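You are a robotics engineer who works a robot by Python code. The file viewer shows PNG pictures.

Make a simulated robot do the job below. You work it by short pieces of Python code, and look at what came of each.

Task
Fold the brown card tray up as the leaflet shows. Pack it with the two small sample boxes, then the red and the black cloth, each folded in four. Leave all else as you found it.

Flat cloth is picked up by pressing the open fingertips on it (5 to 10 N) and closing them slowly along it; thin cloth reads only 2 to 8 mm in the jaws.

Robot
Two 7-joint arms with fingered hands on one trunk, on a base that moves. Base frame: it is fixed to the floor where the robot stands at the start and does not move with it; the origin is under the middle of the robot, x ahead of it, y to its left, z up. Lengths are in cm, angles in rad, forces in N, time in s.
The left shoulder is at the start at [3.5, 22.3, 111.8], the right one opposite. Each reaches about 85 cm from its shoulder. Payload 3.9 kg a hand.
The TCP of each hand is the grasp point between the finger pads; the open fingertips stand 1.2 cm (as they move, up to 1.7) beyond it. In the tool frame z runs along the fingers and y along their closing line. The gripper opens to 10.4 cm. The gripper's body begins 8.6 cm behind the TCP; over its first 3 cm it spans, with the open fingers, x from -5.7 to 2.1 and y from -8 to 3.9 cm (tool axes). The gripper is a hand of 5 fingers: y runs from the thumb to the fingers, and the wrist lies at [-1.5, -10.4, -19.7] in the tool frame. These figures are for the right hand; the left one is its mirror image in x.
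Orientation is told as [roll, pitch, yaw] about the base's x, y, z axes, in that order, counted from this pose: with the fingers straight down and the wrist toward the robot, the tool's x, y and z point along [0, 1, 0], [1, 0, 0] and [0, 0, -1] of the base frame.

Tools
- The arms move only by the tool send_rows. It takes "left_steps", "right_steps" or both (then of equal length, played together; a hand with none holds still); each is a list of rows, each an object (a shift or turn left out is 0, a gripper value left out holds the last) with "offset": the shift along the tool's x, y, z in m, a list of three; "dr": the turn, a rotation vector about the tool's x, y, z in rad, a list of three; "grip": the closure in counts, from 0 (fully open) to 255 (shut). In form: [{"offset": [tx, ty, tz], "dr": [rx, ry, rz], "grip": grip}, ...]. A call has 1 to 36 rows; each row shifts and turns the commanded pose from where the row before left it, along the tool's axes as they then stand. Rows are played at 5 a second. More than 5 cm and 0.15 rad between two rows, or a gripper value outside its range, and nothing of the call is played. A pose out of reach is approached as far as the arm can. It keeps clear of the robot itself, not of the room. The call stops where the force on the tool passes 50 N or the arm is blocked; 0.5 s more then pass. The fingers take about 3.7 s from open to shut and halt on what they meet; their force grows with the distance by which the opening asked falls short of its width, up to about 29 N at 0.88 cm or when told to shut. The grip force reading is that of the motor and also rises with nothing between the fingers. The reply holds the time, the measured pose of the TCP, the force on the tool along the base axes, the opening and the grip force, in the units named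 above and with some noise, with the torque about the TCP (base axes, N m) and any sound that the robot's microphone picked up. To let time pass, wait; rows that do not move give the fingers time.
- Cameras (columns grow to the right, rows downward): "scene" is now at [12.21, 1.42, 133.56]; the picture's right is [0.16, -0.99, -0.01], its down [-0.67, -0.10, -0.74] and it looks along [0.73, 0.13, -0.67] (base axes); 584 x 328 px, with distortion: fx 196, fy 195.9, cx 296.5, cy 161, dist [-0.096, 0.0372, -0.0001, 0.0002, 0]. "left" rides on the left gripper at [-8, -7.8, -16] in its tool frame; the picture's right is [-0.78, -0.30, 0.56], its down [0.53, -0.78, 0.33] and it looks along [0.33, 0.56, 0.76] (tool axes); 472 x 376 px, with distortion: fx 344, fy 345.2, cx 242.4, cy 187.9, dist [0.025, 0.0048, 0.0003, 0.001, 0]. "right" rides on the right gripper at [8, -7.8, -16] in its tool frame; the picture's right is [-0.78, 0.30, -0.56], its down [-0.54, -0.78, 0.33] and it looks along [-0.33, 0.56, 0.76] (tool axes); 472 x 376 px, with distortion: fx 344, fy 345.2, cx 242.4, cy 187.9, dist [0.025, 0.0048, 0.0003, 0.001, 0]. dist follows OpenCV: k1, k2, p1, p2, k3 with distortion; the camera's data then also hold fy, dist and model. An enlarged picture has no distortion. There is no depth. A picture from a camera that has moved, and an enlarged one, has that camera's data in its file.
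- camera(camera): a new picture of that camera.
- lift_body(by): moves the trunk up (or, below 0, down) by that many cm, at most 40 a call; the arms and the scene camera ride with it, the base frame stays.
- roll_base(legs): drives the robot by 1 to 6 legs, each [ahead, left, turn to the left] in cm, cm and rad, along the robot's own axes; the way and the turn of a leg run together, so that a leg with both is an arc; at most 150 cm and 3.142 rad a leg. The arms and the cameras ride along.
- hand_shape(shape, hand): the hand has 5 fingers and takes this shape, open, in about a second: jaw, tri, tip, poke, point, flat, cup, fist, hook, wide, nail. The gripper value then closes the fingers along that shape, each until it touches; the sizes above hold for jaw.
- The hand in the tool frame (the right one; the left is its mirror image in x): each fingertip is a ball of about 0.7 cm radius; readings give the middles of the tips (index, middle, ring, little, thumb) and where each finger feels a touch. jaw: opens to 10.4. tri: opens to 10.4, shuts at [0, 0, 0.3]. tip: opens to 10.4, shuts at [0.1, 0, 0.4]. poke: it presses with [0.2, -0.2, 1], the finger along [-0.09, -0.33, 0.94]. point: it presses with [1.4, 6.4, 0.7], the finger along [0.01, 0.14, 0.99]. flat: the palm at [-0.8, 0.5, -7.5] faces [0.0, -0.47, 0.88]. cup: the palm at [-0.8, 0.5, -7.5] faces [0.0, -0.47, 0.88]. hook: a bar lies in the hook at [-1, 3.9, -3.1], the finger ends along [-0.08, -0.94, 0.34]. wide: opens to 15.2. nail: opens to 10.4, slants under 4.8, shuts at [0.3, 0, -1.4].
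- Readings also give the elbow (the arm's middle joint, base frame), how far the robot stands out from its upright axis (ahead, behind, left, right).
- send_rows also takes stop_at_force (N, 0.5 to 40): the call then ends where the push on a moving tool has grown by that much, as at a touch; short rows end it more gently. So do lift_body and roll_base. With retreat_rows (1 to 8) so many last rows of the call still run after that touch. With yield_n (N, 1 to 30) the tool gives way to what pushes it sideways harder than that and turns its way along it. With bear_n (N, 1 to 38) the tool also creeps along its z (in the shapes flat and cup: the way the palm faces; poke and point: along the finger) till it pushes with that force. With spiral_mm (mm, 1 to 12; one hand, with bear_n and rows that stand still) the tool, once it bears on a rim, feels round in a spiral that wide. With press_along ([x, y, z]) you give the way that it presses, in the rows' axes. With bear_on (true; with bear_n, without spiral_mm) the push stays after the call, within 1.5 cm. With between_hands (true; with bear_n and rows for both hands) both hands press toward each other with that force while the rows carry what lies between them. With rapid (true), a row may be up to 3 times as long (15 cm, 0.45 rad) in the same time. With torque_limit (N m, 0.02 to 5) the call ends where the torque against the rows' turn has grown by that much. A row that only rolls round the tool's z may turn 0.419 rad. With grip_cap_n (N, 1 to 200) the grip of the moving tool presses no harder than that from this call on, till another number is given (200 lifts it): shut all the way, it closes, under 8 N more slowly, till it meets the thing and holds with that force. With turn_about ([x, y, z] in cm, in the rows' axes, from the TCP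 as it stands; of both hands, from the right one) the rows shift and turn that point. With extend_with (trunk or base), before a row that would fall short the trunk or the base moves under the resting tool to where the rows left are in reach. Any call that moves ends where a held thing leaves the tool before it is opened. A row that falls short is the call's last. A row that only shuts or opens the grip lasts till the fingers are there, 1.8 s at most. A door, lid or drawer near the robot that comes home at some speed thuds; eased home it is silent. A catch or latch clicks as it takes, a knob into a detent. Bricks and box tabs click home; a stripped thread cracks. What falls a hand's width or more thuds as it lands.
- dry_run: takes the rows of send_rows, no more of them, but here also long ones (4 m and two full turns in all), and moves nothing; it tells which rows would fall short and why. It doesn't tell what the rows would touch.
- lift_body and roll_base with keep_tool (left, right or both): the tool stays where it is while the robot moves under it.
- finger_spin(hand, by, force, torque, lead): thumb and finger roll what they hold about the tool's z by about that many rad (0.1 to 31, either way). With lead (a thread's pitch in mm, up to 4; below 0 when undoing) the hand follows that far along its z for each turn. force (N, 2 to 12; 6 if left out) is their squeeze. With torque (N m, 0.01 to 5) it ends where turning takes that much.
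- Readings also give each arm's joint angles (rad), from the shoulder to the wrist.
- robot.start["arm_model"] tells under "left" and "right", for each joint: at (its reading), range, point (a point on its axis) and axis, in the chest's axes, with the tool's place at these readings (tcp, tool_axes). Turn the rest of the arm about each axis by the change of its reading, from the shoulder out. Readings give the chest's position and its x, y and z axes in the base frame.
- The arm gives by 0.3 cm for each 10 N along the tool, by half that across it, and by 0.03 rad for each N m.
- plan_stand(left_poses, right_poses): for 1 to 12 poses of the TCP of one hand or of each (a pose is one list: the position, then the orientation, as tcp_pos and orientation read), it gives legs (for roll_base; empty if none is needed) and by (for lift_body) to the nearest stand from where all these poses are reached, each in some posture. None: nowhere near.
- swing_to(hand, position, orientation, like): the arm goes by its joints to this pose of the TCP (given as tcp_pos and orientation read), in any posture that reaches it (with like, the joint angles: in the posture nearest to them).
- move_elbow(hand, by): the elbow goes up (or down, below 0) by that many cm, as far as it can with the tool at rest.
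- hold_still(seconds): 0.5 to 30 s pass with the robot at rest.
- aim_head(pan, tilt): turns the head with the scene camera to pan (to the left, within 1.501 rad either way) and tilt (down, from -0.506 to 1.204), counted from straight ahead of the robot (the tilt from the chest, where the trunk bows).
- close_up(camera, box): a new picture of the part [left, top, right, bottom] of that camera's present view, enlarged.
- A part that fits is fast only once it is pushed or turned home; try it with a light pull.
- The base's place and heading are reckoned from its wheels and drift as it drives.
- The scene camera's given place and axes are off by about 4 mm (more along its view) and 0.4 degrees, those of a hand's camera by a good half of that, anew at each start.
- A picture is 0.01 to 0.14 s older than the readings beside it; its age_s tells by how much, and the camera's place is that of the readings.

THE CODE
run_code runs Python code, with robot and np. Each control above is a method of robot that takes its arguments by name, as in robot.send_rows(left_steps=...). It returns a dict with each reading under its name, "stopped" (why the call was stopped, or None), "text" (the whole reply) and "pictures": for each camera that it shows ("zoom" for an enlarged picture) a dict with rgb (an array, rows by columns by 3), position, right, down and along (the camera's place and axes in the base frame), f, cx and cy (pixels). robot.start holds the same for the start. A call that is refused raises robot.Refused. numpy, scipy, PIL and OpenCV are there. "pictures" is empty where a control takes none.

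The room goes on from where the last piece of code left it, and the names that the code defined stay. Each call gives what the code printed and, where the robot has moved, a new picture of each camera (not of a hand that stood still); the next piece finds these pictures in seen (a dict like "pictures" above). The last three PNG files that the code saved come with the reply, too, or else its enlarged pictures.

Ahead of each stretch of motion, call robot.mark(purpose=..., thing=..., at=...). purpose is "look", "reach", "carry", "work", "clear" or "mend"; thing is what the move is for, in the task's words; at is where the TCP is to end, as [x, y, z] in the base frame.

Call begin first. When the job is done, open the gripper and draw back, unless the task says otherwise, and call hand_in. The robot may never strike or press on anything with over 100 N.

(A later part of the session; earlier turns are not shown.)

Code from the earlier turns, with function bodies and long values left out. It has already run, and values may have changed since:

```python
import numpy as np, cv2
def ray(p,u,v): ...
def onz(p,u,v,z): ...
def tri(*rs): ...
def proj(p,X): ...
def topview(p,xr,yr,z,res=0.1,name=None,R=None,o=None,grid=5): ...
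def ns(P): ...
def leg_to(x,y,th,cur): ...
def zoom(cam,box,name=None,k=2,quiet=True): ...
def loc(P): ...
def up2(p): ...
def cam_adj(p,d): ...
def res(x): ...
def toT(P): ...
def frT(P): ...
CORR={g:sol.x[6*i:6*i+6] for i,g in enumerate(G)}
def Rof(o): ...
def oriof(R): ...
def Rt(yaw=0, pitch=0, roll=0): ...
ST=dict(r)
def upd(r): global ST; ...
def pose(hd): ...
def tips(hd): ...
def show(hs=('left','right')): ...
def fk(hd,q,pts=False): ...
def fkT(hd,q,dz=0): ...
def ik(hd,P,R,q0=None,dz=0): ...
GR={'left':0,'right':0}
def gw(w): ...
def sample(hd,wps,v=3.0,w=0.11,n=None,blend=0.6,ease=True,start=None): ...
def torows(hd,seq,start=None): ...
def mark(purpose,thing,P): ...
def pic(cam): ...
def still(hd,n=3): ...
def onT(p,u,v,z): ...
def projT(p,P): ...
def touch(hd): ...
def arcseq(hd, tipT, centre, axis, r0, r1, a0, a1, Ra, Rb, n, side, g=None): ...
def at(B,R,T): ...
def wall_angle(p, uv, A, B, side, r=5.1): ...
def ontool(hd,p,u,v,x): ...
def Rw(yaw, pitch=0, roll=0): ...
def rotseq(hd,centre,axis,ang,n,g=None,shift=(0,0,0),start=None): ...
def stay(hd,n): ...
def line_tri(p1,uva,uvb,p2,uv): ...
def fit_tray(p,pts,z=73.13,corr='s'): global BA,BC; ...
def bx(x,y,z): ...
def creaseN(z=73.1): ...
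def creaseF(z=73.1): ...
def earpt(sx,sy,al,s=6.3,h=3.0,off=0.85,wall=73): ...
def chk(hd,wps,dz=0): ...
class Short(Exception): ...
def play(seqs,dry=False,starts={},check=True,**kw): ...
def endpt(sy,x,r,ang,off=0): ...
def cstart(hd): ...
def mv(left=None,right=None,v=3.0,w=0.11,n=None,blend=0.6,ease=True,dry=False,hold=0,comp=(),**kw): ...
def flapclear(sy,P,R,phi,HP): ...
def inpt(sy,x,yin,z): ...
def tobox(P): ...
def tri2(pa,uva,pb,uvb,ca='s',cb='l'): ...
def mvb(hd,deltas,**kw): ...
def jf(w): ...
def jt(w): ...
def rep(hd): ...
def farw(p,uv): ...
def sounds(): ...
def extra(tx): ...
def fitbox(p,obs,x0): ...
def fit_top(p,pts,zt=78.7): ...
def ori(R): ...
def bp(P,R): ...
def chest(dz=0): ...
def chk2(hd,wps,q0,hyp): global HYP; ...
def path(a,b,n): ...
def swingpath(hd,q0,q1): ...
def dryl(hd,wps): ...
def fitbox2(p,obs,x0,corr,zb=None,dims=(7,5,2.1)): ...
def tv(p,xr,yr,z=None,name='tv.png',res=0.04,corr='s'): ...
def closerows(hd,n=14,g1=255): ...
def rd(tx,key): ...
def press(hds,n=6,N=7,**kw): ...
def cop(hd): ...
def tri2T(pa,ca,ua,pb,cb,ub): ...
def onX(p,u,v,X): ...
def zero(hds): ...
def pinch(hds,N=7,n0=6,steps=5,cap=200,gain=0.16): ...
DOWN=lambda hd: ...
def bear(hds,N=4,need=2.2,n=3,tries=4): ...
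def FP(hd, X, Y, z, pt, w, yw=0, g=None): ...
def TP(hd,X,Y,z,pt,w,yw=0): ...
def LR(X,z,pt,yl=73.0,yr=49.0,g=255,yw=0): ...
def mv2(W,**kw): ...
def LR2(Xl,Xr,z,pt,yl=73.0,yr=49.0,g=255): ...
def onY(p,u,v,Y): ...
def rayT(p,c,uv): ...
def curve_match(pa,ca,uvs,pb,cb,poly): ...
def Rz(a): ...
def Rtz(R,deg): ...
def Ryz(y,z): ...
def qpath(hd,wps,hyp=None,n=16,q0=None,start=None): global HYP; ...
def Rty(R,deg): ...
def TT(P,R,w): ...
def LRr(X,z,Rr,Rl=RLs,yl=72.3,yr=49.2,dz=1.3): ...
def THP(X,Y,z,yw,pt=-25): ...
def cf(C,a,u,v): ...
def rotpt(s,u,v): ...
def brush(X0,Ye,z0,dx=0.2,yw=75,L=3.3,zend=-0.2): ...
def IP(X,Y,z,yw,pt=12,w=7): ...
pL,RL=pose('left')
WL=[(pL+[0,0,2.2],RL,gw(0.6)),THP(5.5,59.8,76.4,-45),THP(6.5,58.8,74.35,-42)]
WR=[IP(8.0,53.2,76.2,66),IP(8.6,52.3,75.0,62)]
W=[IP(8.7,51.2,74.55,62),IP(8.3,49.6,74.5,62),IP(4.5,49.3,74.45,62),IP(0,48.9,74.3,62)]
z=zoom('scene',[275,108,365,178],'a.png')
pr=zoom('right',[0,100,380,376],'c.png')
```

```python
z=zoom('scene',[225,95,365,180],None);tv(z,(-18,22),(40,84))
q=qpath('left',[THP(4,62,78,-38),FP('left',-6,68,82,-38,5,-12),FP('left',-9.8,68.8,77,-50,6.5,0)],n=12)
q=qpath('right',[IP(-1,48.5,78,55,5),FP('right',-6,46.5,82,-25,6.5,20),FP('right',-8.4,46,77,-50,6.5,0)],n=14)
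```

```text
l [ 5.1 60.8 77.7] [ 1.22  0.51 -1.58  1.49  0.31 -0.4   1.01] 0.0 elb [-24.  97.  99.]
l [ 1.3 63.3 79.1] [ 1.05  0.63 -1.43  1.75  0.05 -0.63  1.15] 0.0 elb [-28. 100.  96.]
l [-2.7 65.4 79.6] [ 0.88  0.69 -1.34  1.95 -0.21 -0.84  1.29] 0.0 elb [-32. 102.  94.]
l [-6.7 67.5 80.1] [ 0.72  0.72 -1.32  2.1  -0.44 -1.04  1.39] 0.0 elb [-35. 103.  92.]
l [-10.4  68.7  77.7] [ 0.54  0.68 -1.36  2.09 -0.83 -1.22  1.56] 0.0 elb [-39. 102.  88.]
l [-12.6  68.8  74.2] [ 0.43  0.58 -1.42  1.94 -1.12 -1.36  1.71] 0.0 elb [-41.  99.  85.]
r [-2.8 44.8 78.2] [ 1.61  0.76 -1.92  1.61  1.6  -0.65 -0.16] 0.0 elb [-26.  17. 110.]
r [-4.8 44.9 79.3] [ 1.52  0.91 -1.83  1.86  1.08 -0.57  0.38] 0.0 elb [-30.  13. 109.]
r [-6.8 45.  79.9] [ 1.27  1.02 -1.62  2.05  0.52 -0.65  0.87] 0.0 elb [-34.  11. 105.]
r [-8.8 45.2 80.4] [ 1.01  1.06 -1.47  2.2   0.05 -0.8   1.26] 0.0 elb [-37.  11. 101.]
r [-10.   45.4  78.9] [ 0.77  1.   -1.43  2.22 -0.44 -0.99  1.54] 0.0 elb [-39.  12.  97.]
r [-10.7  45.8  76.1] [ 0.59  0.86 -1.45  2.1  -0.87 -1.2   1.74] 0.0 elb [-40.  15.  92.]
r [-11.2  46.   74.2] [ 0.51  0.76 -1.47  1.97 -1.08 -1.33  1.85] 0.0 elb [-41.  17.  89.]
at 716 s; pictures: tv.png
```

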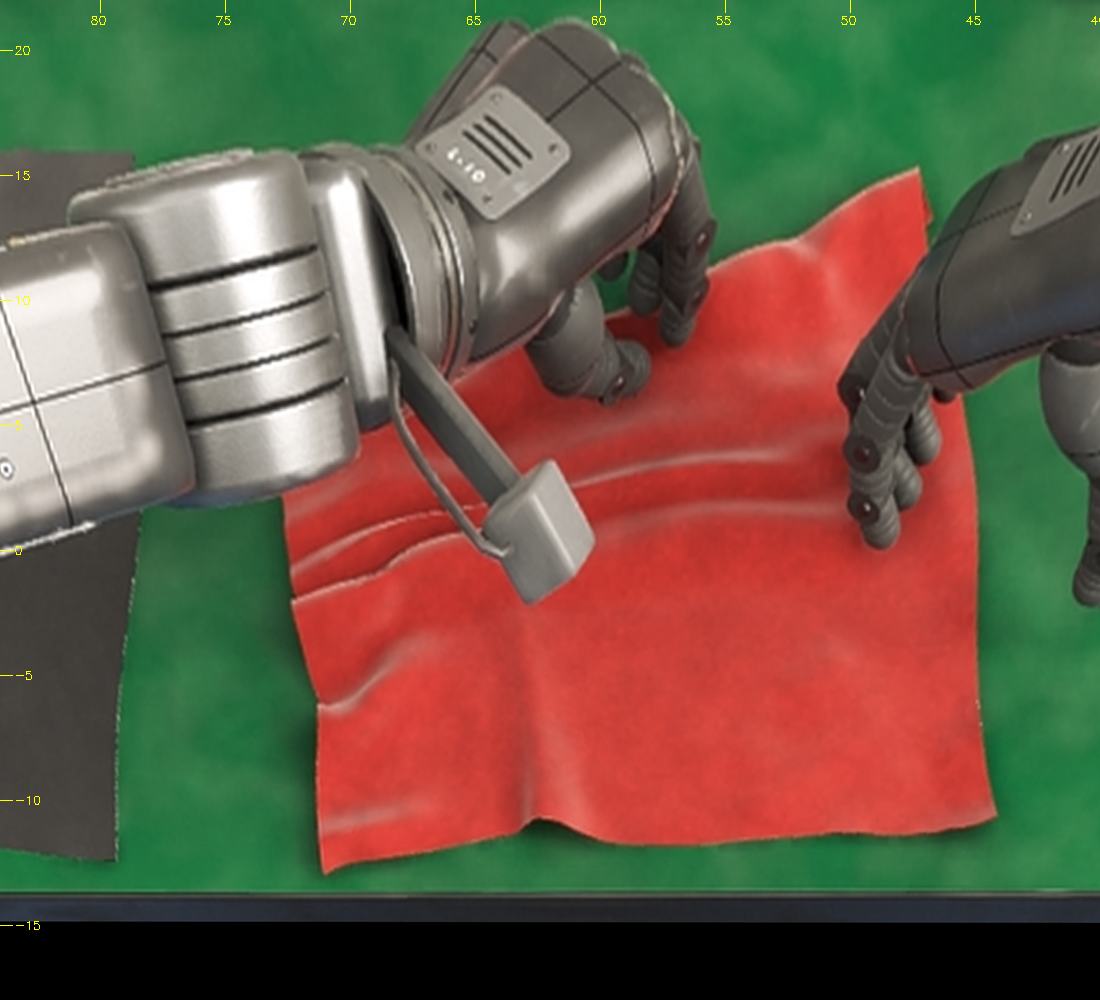

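```python
YL,YR=68.8,46.6
mark('mend','red cloth',FP('right',-13,YR,74,-62,6.5)[0])
WL=[THP(6,59.5,77,-41),THP(1,64,80,-28),FP('left',-7,68.3,83,-44,6.0,-6),FP('left',-9.6,YL,80.5,-50,6.5),FP('left',-9.6,YL,74.1,-50,6.5)]
WR=[IP(-0.5,48.7,77.5,58,8),FP('right',-4,47,82,-18,7,28),FP('right',-7.5,46.6,83,-38,7.2,5),FP('right',-8.4,YR,80.5,-42,7.2),FP('right',-8.4,YR,74.1,-42,7.2)]
mv(left=WL,right=WR,w=0.13,comp=['left'],blend=0.45)
show();zero(['left','right'])
ok=bear(['left','right'],N=3.5)
if ok:
    zl=tips('left')[:2,2].mean();zr=tips('right')[:2,2].mean()
    mv(left=[FP('left',-13.0,YL+0.4,zl,-62,6.5)],right=[FP('right',-13.0,YR-0.3,zr,-62,6.5)],v=1.0,w=0.07,bear_n=3.5,press_along=DOWN('right'))
show();print(tips('left')[[0,1,4]].round(1),tips('right')[[0,1,4]].round(1))
z=zoom('scene',[225,105,365,195],None);tv(z,(-20,20),(38,82))
```

```text
t 720.6 stopped None
left [-12.48  68.78  71.46] ypr [  0.3 -49.6  -0.1] F [ 0.91  0.12 -0.1 ] w 6.42 gf 0.0 q [ 0.48  0.56 -1.51  1.84 -1.12 -1.39  1.81]
right [-11.78  46.58  71.46] ypr [  0.2 -42.2  -0.2] F [ 0.02 -0.42  0.9 ] w 7.13 gf 0.1 q [ 0.63  0.75 -1.61  1.97 -0.89 -1.37  1.86]
bear 3 [4.  3.4] [[[-9.6, 68.24, 73.7], [-9.55, 69.89, 73.66], [-14.7, 68.8, 67.72]], [[-8.41, 47.17, 73.76], [-8.39, 45.46, 73.71], [-14.86, 46.56, 67.8]]]
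t 726.3 stopped None
left [-15.13  69.25  70.4 ] ypr [ -0.4 -62.    0.5] F [2.36 0.84 5.5 ] w 6.53 gf 0.0 q [ 0.41  0.52 -1.57  1.67 -1.42 -1.5   1.99]
right [-15.26  46.34  70.39] ypr [  0.2 -61.7  -0.2] F [ 1.32 -0.78  1.9 ] w 6.64 gf 0.2 q [ 0.48  0.66 -1.68  1.73 -1.37 -1.56  2.09]
[[-12.9  68.5  73.7]
 [-12.9  70.4  73.8]
 [-16.7  69.3  66.7]] [[-12.9  47.   73.8]
 [-13.1  45.2  73.8]
 [-17.   46.3  66.6]]
at 727 s; pictures: scene, right, left, tv.png
```

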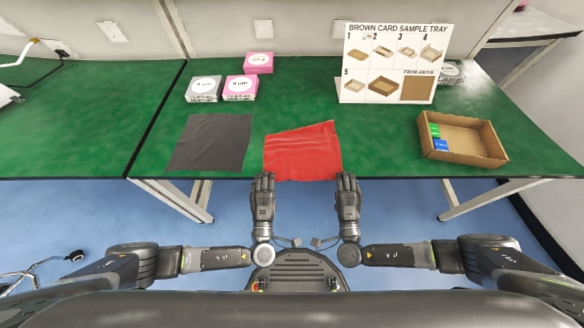

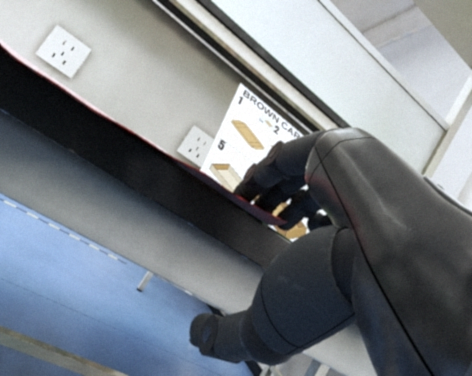

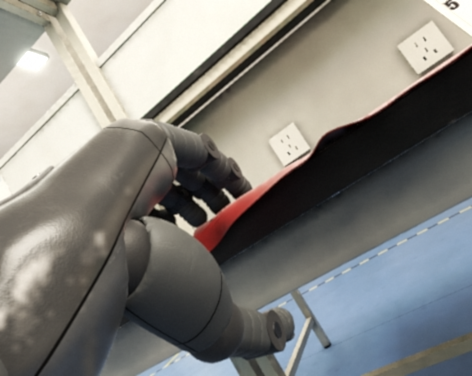

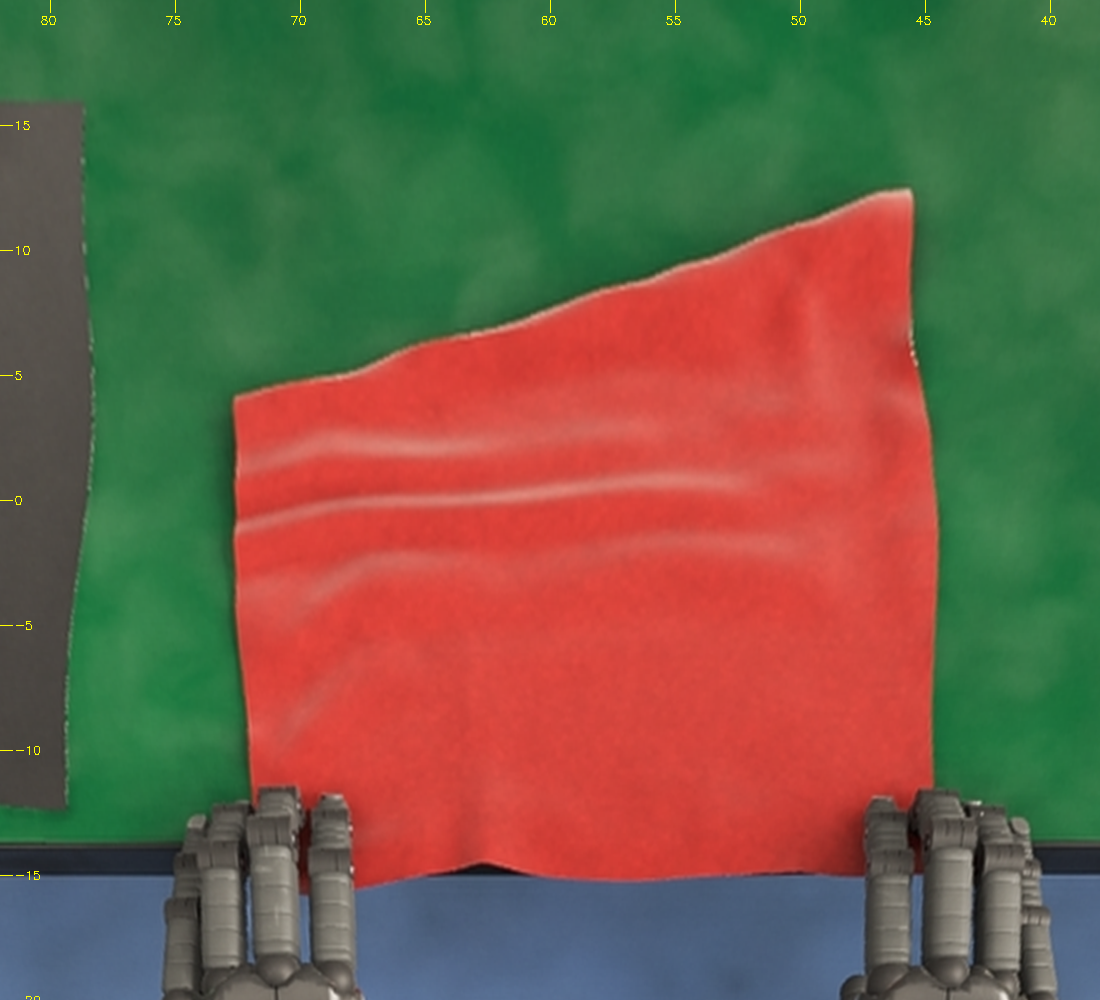

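```python
YL,YR=69.3,46.4
mv(right=[FP('right',-12.8,YR,74.4,-62,6.5),FP('right',-11.9,YR,74.3,-62,6.5),FP('right',-11.9,YR,73.62,-62,6.5),FP('right',-13.0,YR,73.62,-62,6.5)],v=0.6,blend=0.15,comp=['right'])
show(['right'])
def lipW(hd,Y): return [FP(hd,-13.1,Y,74.15,-62,5.5),FP(hd,-13.7,Y,74.25,-62,2.2),FP(hd,-13.85,Y,74.25,-62,0.8)]
mv(left=lipW('left',YL+0.1),right=lipW('right',YR+0.2),comp=['left','right'],blend=0.2)
show()
pl=zoom('left',[130,130,370,330],'b.png');pr=zoom('right',[110,130,350,330],'c.png')
```

```text
t 728.8 stopped None
right [-15.12  46.35  70.4 ] ypr [  0.2 -62.2  -0.1] F [ 0.73 -0.38  1.6 ] w 6.6 gf 0.0 q [ 0.48  0.66 -1.67  1.72 -1.38 -1.55  2.09]
t 731.9 stopped None
left [-14.51  69.47  73.61] ypr [  0.3 -61.7  -0.3] F [1.19 0.28 0.6 ] w 0.88 gf 7.2 q [ 0.42  0.57 -1.54  1.8  -1.39 -1.48  1.91]
right [-14.55  46.55  73.55] ypr [  0.  -61.6  -0.1] F [ 0.52 -0.47  0.9 ] w 0.84 gf 0.0 q [ 0.5   0.7  -1.64  1.84 -1.35 -1.53  2.  ]
at 732 s; pictures: scene, right, left, b.png, c.png
```

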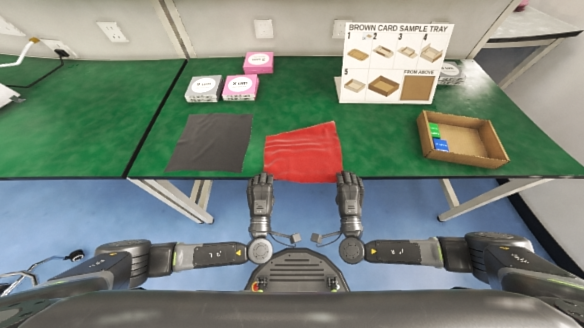

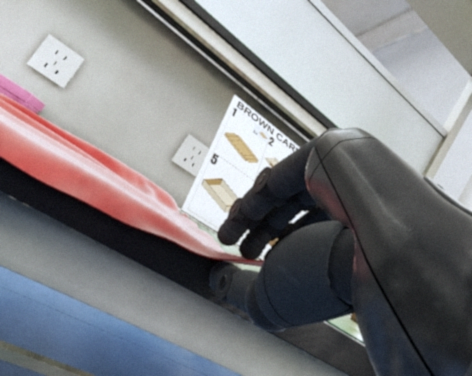

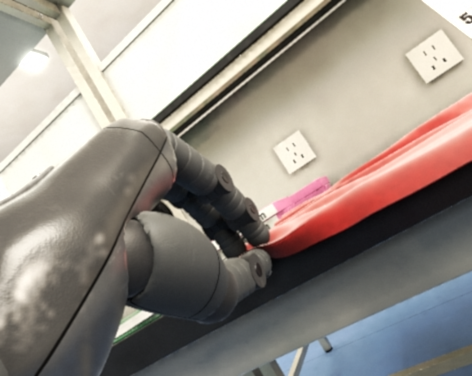

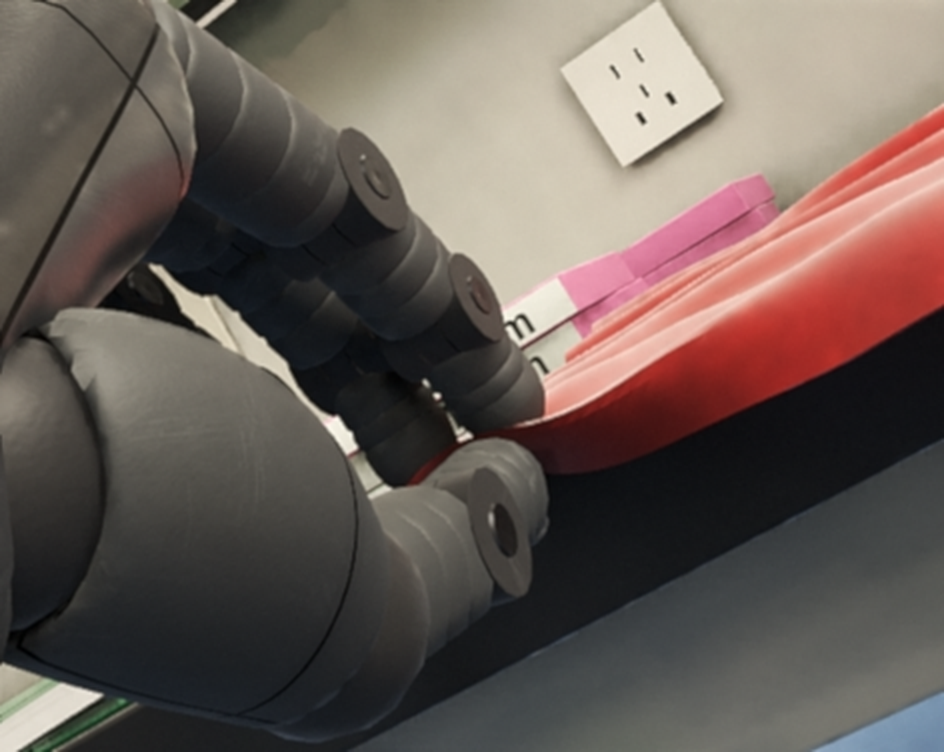

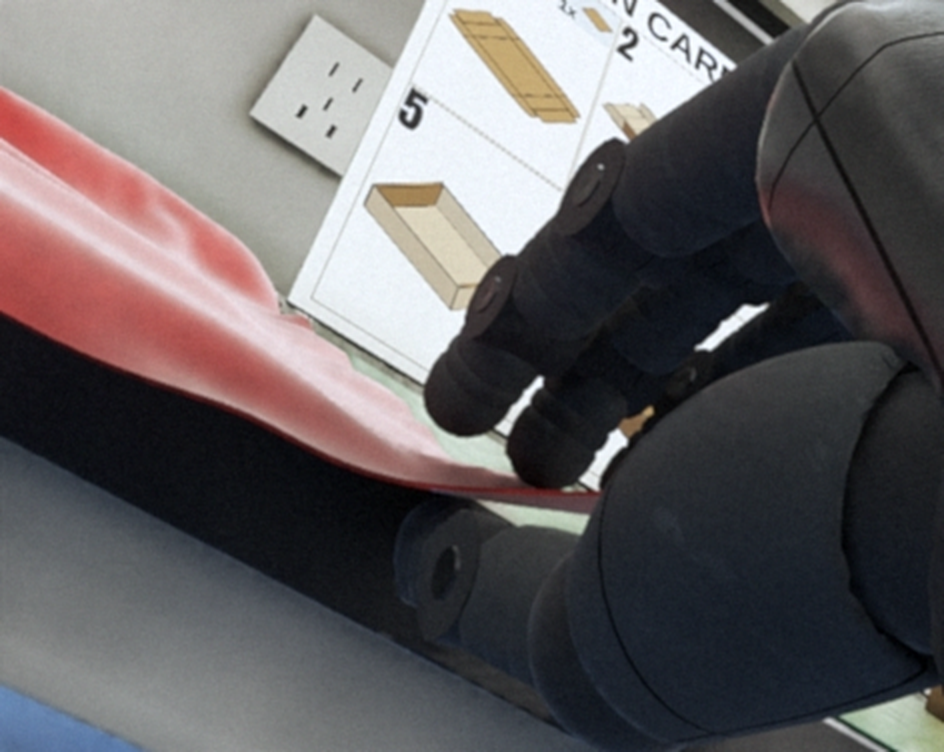

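```python
pl=zoom('left',[200,200,310,290],'b.png')
z=zoom('scene',[240,160,300,200],'a.png')
print(ST['left_touch'],tips('left').round(2),ST['left_width'],ST['left_gripper_force'])
```

```text
[None, None, None, None, [-0.39, -1.43, 1.2]] [[-13.99  68.92  74.13]
 [-13.88  70.64  74.17]
 [-14.27  72.31  74.16]
 [-15.19  73.84  74.84]
 [-14.69  69.46  72.97]] 0.88 7.2
at 732 s; pictures: b.png, a.png
```

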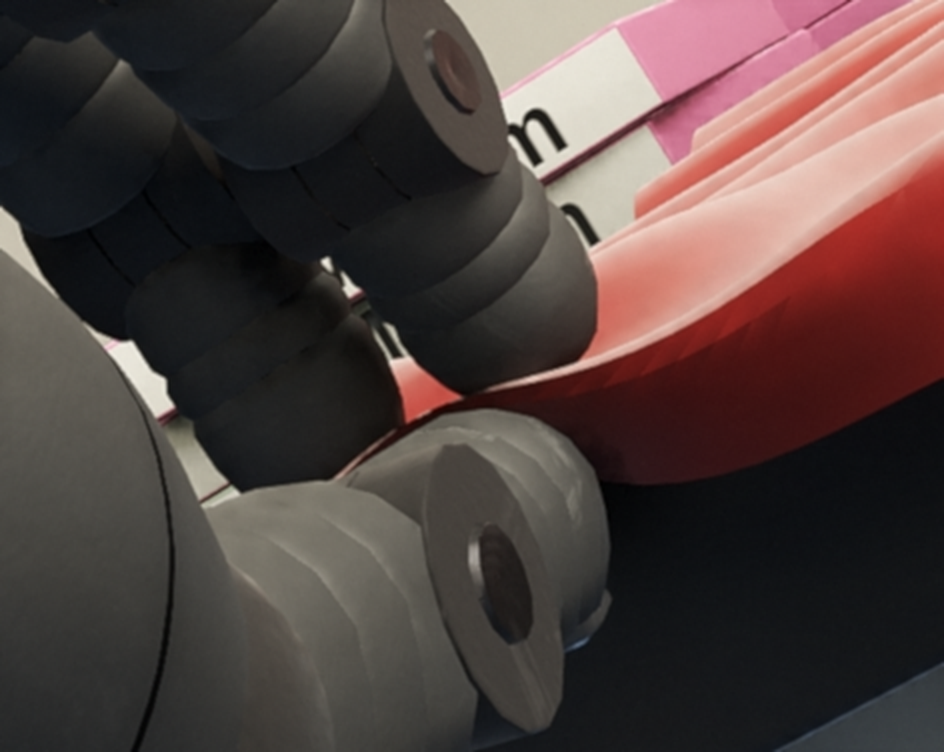

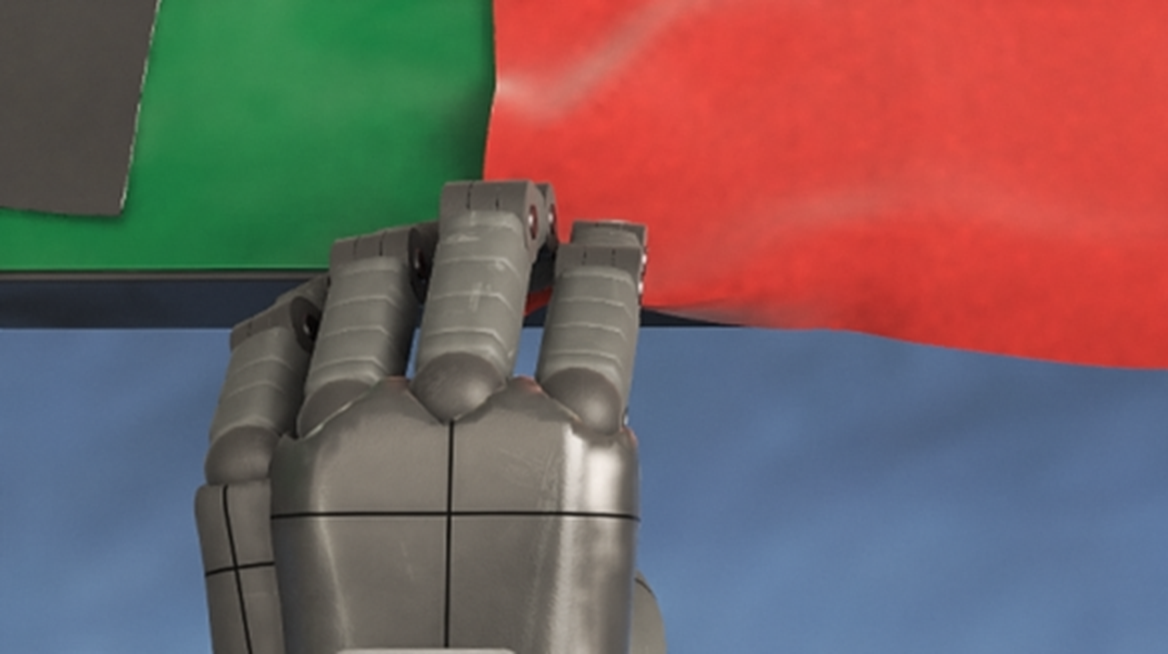

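```python
mark('mend','red cloth',TP('left',-15.8,69.4,69.0,-64,5.2)[0])
mv(left=[TP('left',-15.6,69.4,72.2,-62,2.4),TP('left',-16.0,69.4,69.0,-64,5.2)],hold=2)
show(['left']);print(tips('left').round(2))
pl=zoom('left',[150,150,350,330],'b.png')
z=zoom('scene',[240,160,300,200],'a.png')
```

```text
t 735.0 stopped None
left [-14.82  69.44  72.1 ] ypr [ -0.4 -63.8   0.5] F [ 1.06  0.13 -0.1 ] w 5.08 gf 0.1 q [ 0.41  0.54 -1.55  1.71 -1.45 -1.5   1.96]
[[-13.03  68.86  74.87]
 [-13.03  70.47  74.87]
 [-13.42  72.21  75.1 ]
 [-14.37  73.68  75.8 ]
 [-16.11  69.47  68.85]]
at 735 s; pictures: scene, left, b.png, a.png
```

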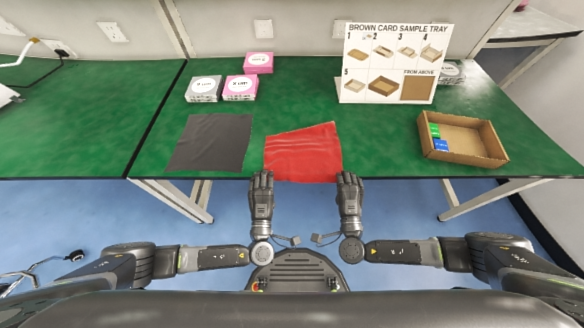

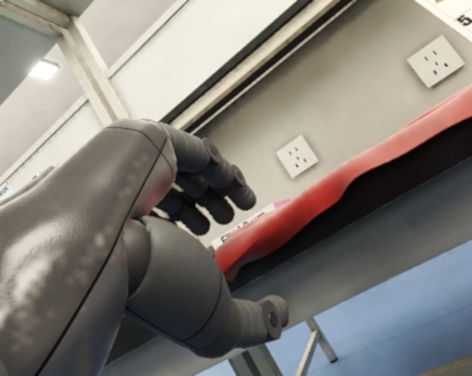

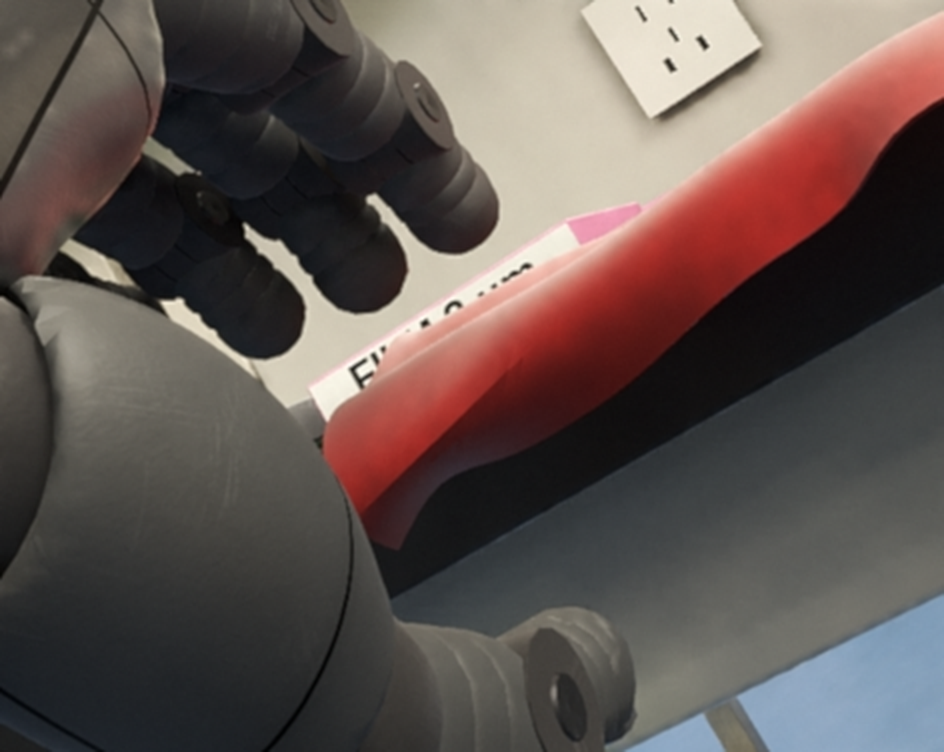

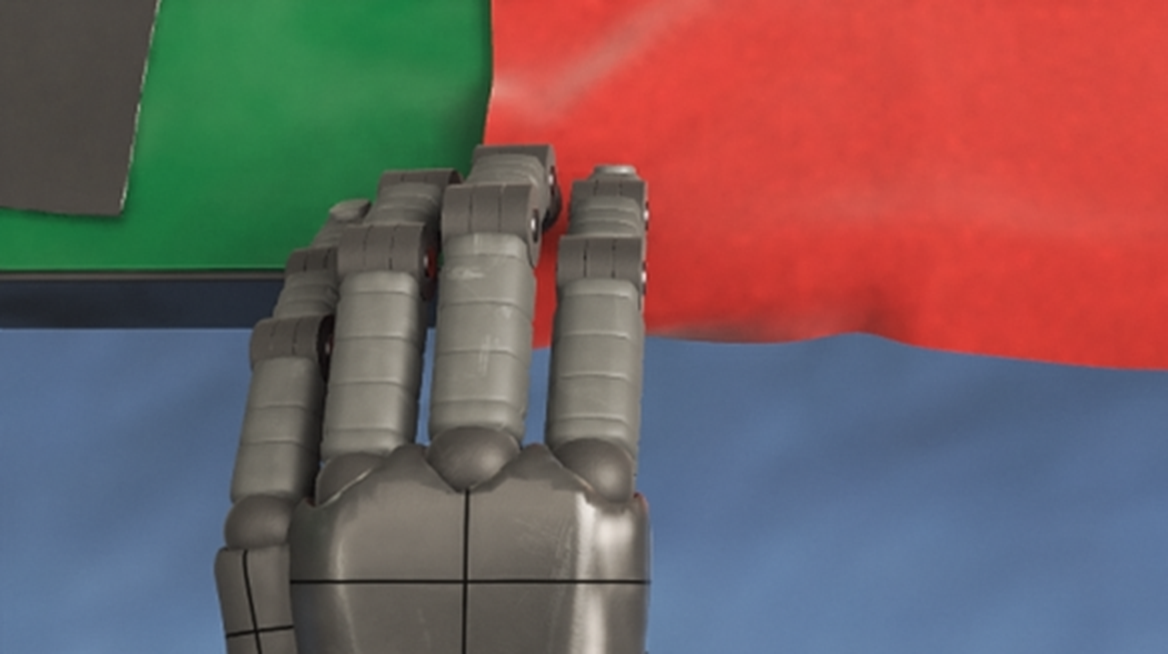

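```python
print(onT(cam_adj(z,CORR['s']),486,140,73.2),onT(cam_adj(z,CORR['s']),545,347,73.0),onT(cam_adj(z,CORR['s']),700,338,73.0),onT(cam_adj(z,CORR['s']),1100,368,72.8),onT(cam_adj(z,CORR['s']),200,270,73.0))
for nm,uv in dict(C=(398,548),e1=(450,478),e2=(530,442),e3=(620,388),hinge0=(360,515),hinge1=(440,435),hinge2=(510,370),top0=(325,440)).items():
    o,d=rayT(pl,'l',uv)
    print(nm,[ (o+d*(X-o[0])/d[0]).round(2).tolist() for X in (-14,-14.7,-15.4)])
for nm,uv in dict(bot=(560,510),bot2=(800,368)).items():
    o,d=rayT(pl,'l',uv);print(nm,(o+d*(-13.6-o[0])/d[0]).round(2))
```

```text
[-10.72  71.81  73.2 ] [-15.48  70.21  73.  ] [-15.28  67.06  73.  ] [-15.87  58.89  72.8 ] [-13.7  77.5  73. ]
C [[-14.0, 71.9, 71.12], [-14.7, 71.52, 71.16], [-15.4, 71.13, 71.2]]
e1 [[-14.0, 70.64, 71.59], [-14.7, 70.3, 71.61], [-15.4, 69.96, 71.63]]
e2 [[-14.0, 69.32, 71.45], [-14.7, 69.03, 71.48], [-15.4, 68.74, 71.5]]
e3 [[-14.0, 67.8, 71.46], [-14.7, 67.57, 71.48], [-15.4, 67.33, 71.51]]
hinge0 [[-14.0, 72.17, 71.79], [-14.7, 71.77, 71.81], [-15.4, 71.38, 71.82]]
hinge1 [[-14.0, 70.43, 72.17], [-14.7, 70.1, 72.17], [-15.4, 69.77, 72.17]]
hinge2 [[-14.0, 69.02, 72.43], [-14.7, 68.74, 72.41], [-15.4, 68.46, 72.4]]
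top0 [[-14.0, 72.06, 72.97], [-14.7, 71.66, 72.94], [-15.4, 71.27, 72.9]]
bot [-13.6   69.62  70.43]
bot2 [-13.6   65.69  70.49]
at 735 s; pictures: none, as the robot has not moved
```

```python
Y=70.3
W=[TP('left',-14.3,Y,69.3,-68,5.6),TP('left',-14.36,Y,70.65,-68,5.6),TP('left',-15.2,Y,70.85,-68,5.6),TP('left',-16.1,Y,71.5,-68,5.6),TP('left',-16.7,Y,72.5,-68,5.6)]
mv(left=W,v=0.7,blend=0.2,hold=1)
show(['left']);print(tips('left').round(2))
pl=zoom('left',[150,150,350,330],'b.png')
z=zoom('scene',[240,160,300,200],'a.png')
```

```text
t 737.8 stopped None
left [-15.67  70.28  75.99] ypr [  0.4 -68.4  -0.5] F [1.41 0.08 0.  ] w 5.57 gf 0.1 q [ 0.42  0.6  -1.56  1.81 -1.51 -1.54  1.93]
[[-14.06  69.68  79.07]
 [-14.01  71.39  79.07]
 [-14.42  73.05  79.23]
 [-15.4   74.65  79.9 ]
 [-16.77  70.19  72.6 ]]
at 738 s; pictures: scene, left, b.png, a.png
```

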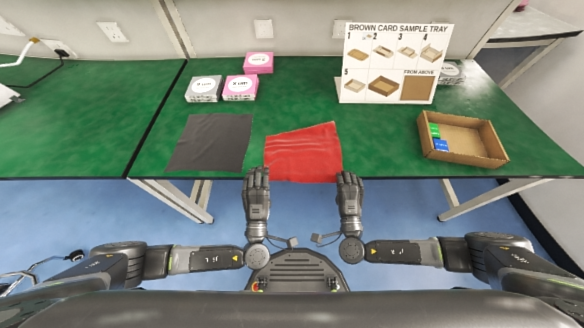

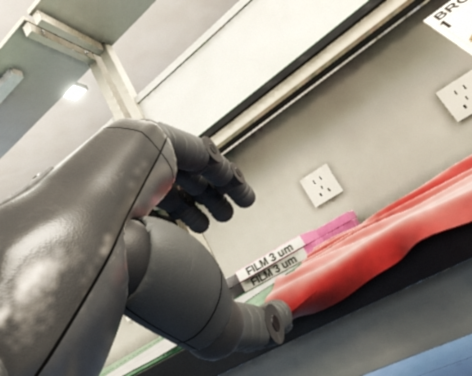

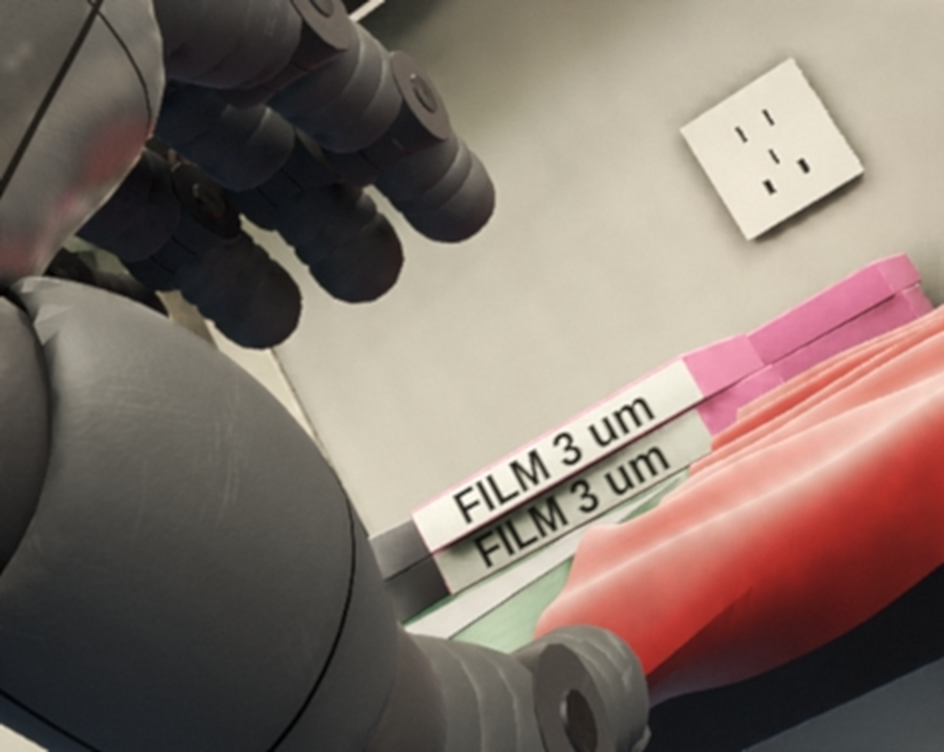

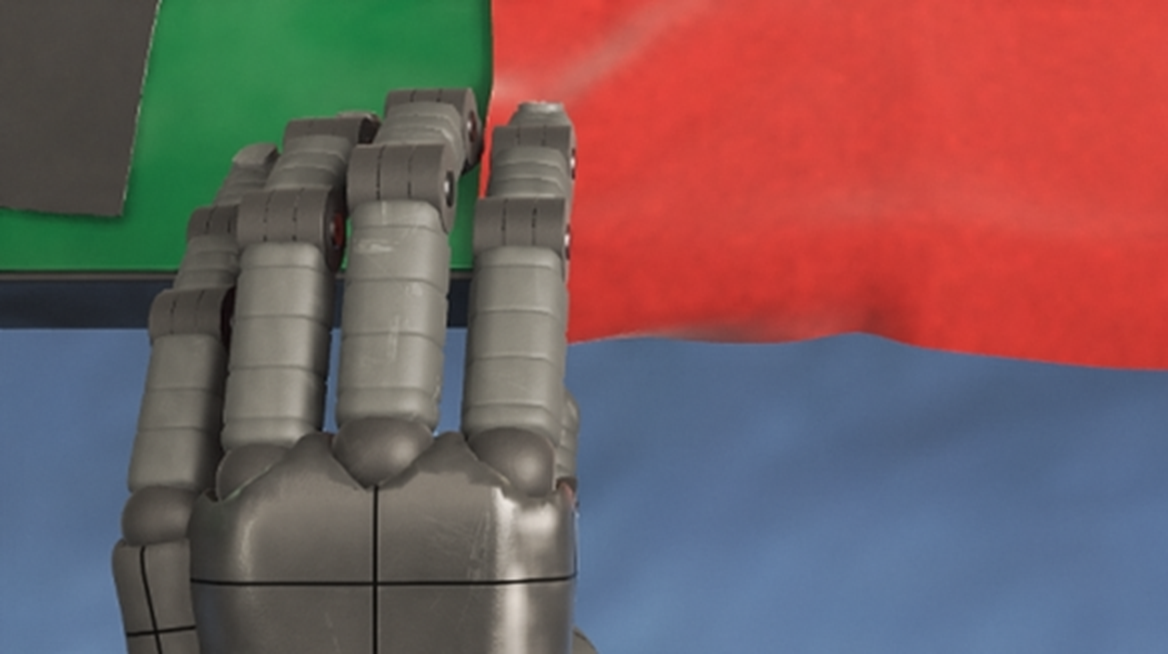

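```python
Y=69.5
mark('mend','red cloth',FP('left',-8.9,Y,73.6,-50,6.5)[0])
W=[FP('left',-13.2,Y,76.5,-60,6.3),FP('left',-12.5,Y,74.4,-56,6.5),FP('left',-12.5,Y,73.6,-56,6.5)]
s1,_=sample('left',W,v=1.6,blend=0.3)
s2,_=sample('left',[FP('left',-8.8,Y,73.6,-50,6.5)],v=1.1,start=W[-1][:2]);s2=[(a,b,gw(6.5)) for a,b,c in s2]
play(dict(left=s1+s2));show(['left'])
mv(left=[FP('left',-9.0,Y,74.8,-50,6.5),FP('left',-10.2,Y,76.5,-50,6.5)],comp=['left'],v=1.6)
pl=zoom('left',[150,150,350,330],'b.png')
z=zoom('scene',[240,150,310,200],'a.png')
```

```text
t 740.2 stopped None
left [-11.68  69.49  70.96] ypr [  0.3 -50.2  -0. ] F [0.74 0.68 3.1 ] w 6.58 gf 0.0 q [ 0.46  0.57 -1.48  1.81 -1.13 -1.35  1.84]
at 742 s; pictures: scene, left, b.png, a.png
```

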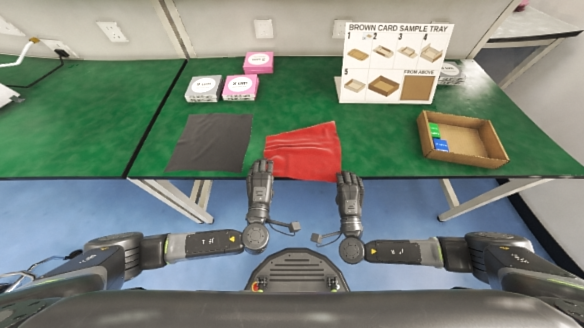

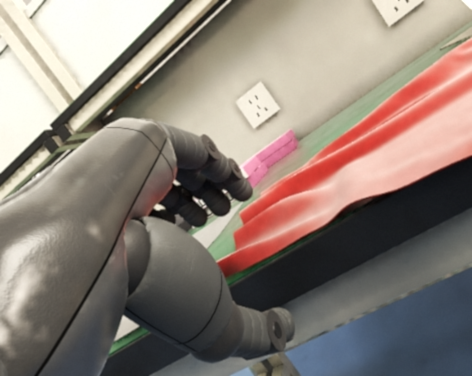

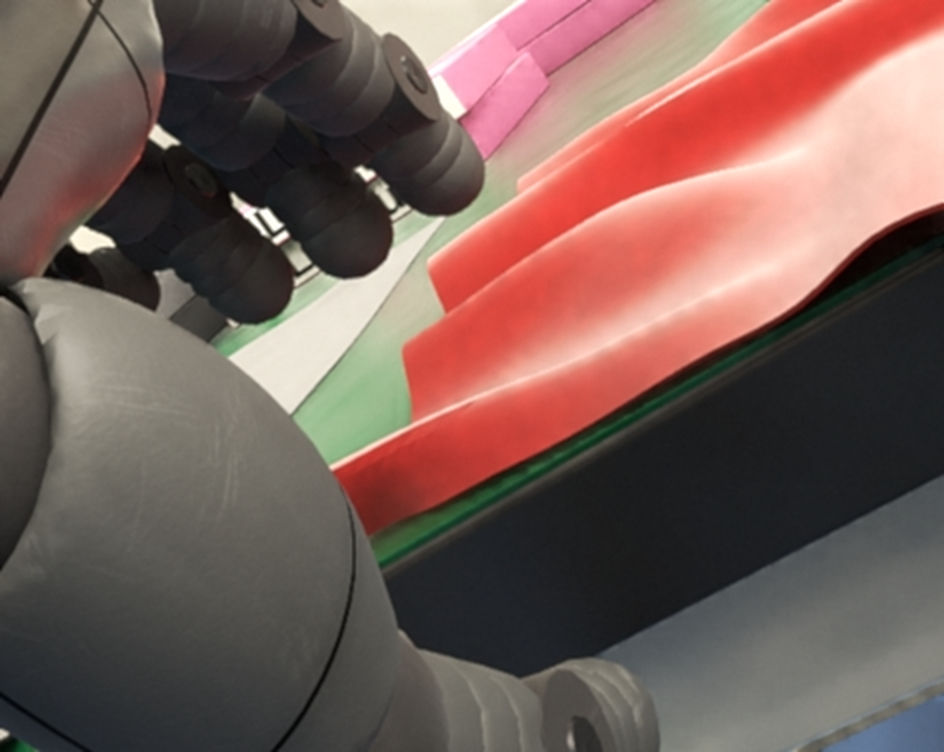

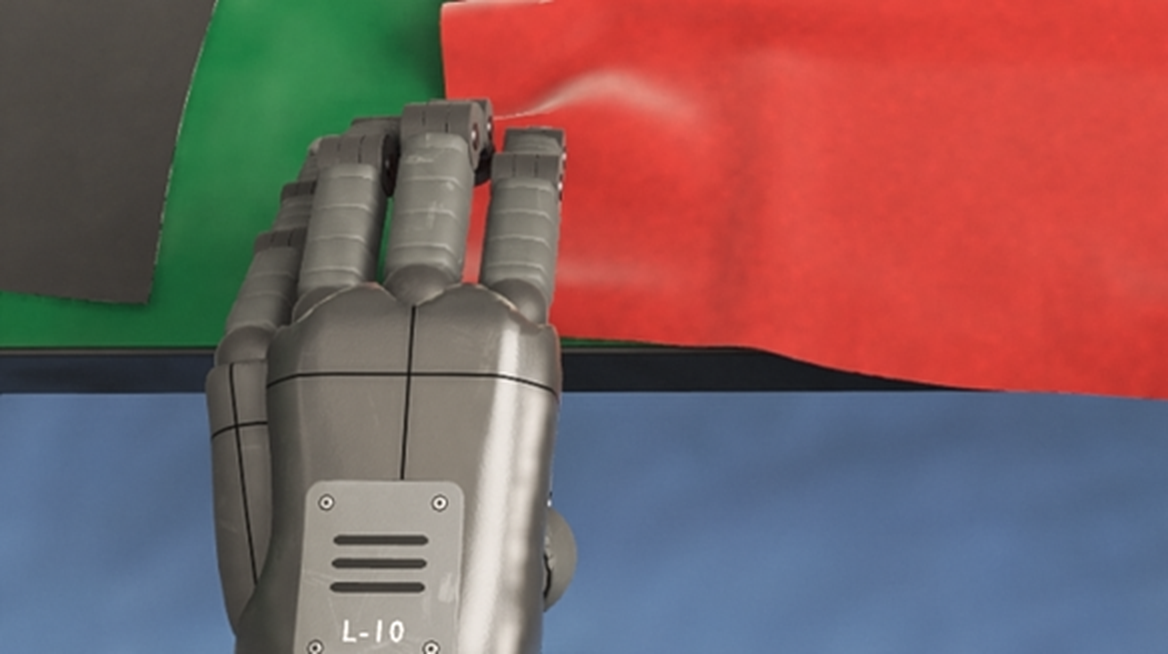

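```python
Y=69.6
mark('mend','red cloth',TP('left',-14.5,Y,72.8,-64,0.9)[0])
W=[FP('left',-11.3,Y,75.2,-54,6.3),FP('left',-11.35,Y,73.55,-55,6.0)]
s1,_=sample('left',W,v=1.0,blend=0.3);s1+=[s1[-1]]
GR0=GR['left'];GR['left']=gw(6.0)
s2,_=sample('left',[FP('left',-13.2,Y,73.6,-64,5.0)],v=0.7,w=0.07,start=W[-1][:2]);GR['left']=GR0
play(dict(left=s1+s2));show(['left'])
mv(left=[FP('left',-13.25,Y,73.7,-71,3.0),FP('left',-13.25,Y,73.75,-69,1.9)],comp=['left'],blend=0.2,hold=1)
show(['left']);print(tips('left').round(2))
pl=zoom('left',[150,150,350,330],'b.png')
```

```text
t 744.0 stopped None
left [-14.98  69.61  70.92] ypr [ -0.5 -64.    0.5] F [1.47 0.29 1.3 ] w 4.95 gf 0.2 q [ 0.41  0.53 -1.57  1.66 -1.45 -1.51  2.  ]
t 746.2 stopped None
left [-14.18  69.61  72.48] ypr [ -0.  -68.9  -0.1] F [-0.24  0.48  1.8 ] w 2.13 gf 0.1 q [ 0.42  0.52 -1.56  1.63 -1.52 -1.53  2.03]
  > left_touch: [-, -, -, -, [-0.38, -1.45, 0.98]]
[[-13.35  68.99  73.8 ]
 [-13.28  70.69  73.87]
 [-13.62  72.44  73.75]
 [-14.8   73.76  74.2 ]
 [-14.51  69.46  71.37]]
at 746 s; pictures: scene, left, b.png
```

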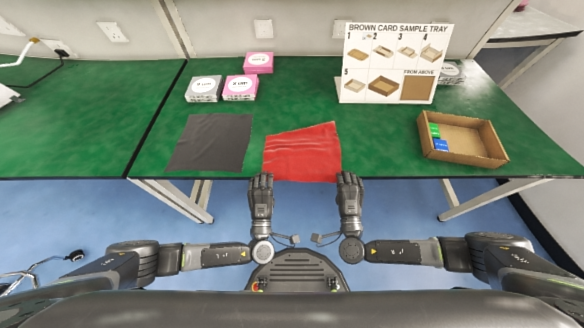

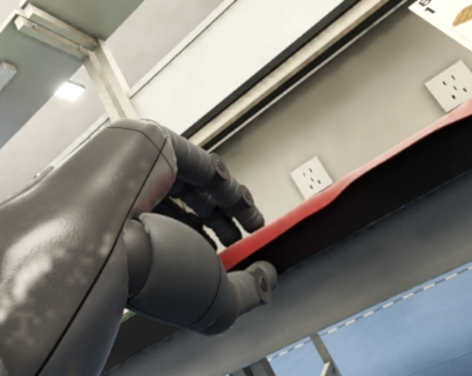

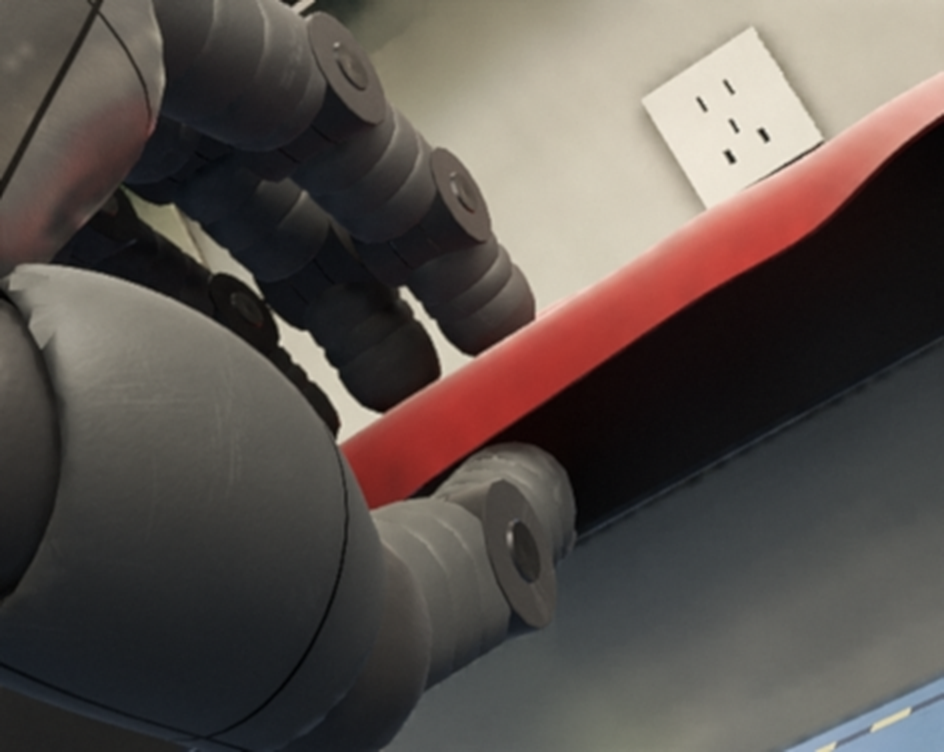

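```python
pR,RR=pose('right')
mv(left=[([-14.38,69.6,73.1],Rt(0,-66),gw(1.2)),([-14.48,69.6,73.55],Rt(0,-63),255)],right=[(pR,RR,gw(0.5)),(pR,RR,255)],n=5,ease=False,blend=0,hold=2,grip_cap_n=10)
show()
pl=zoom('left',[150,150,350,330],'b.png');pr=zoom('right',[130,150,330,330],'c.png')
```

```text
t 748.4 stopped None
left [-14.42  69.65  73.52] ypr [ -0. -63.   0.] F [ 1.61  0.3  -0.1 ] w 0.88 gf 9.9 q [ 0.42  0.57 -1.54  1.78 -1.42 -1.48  1.92]
right [-14.55  46.54  73.53] ypr [  0.  -61.6  -0.1] F [ 0.58 -0.25  0.9 ] w 0.42 gf 10.8 q [ 0.5   0.7  -1.64  1.84 -1.35 -1.53  2.  ]
at 749 s; pictures: scene, right, left, b.png, c.png
```

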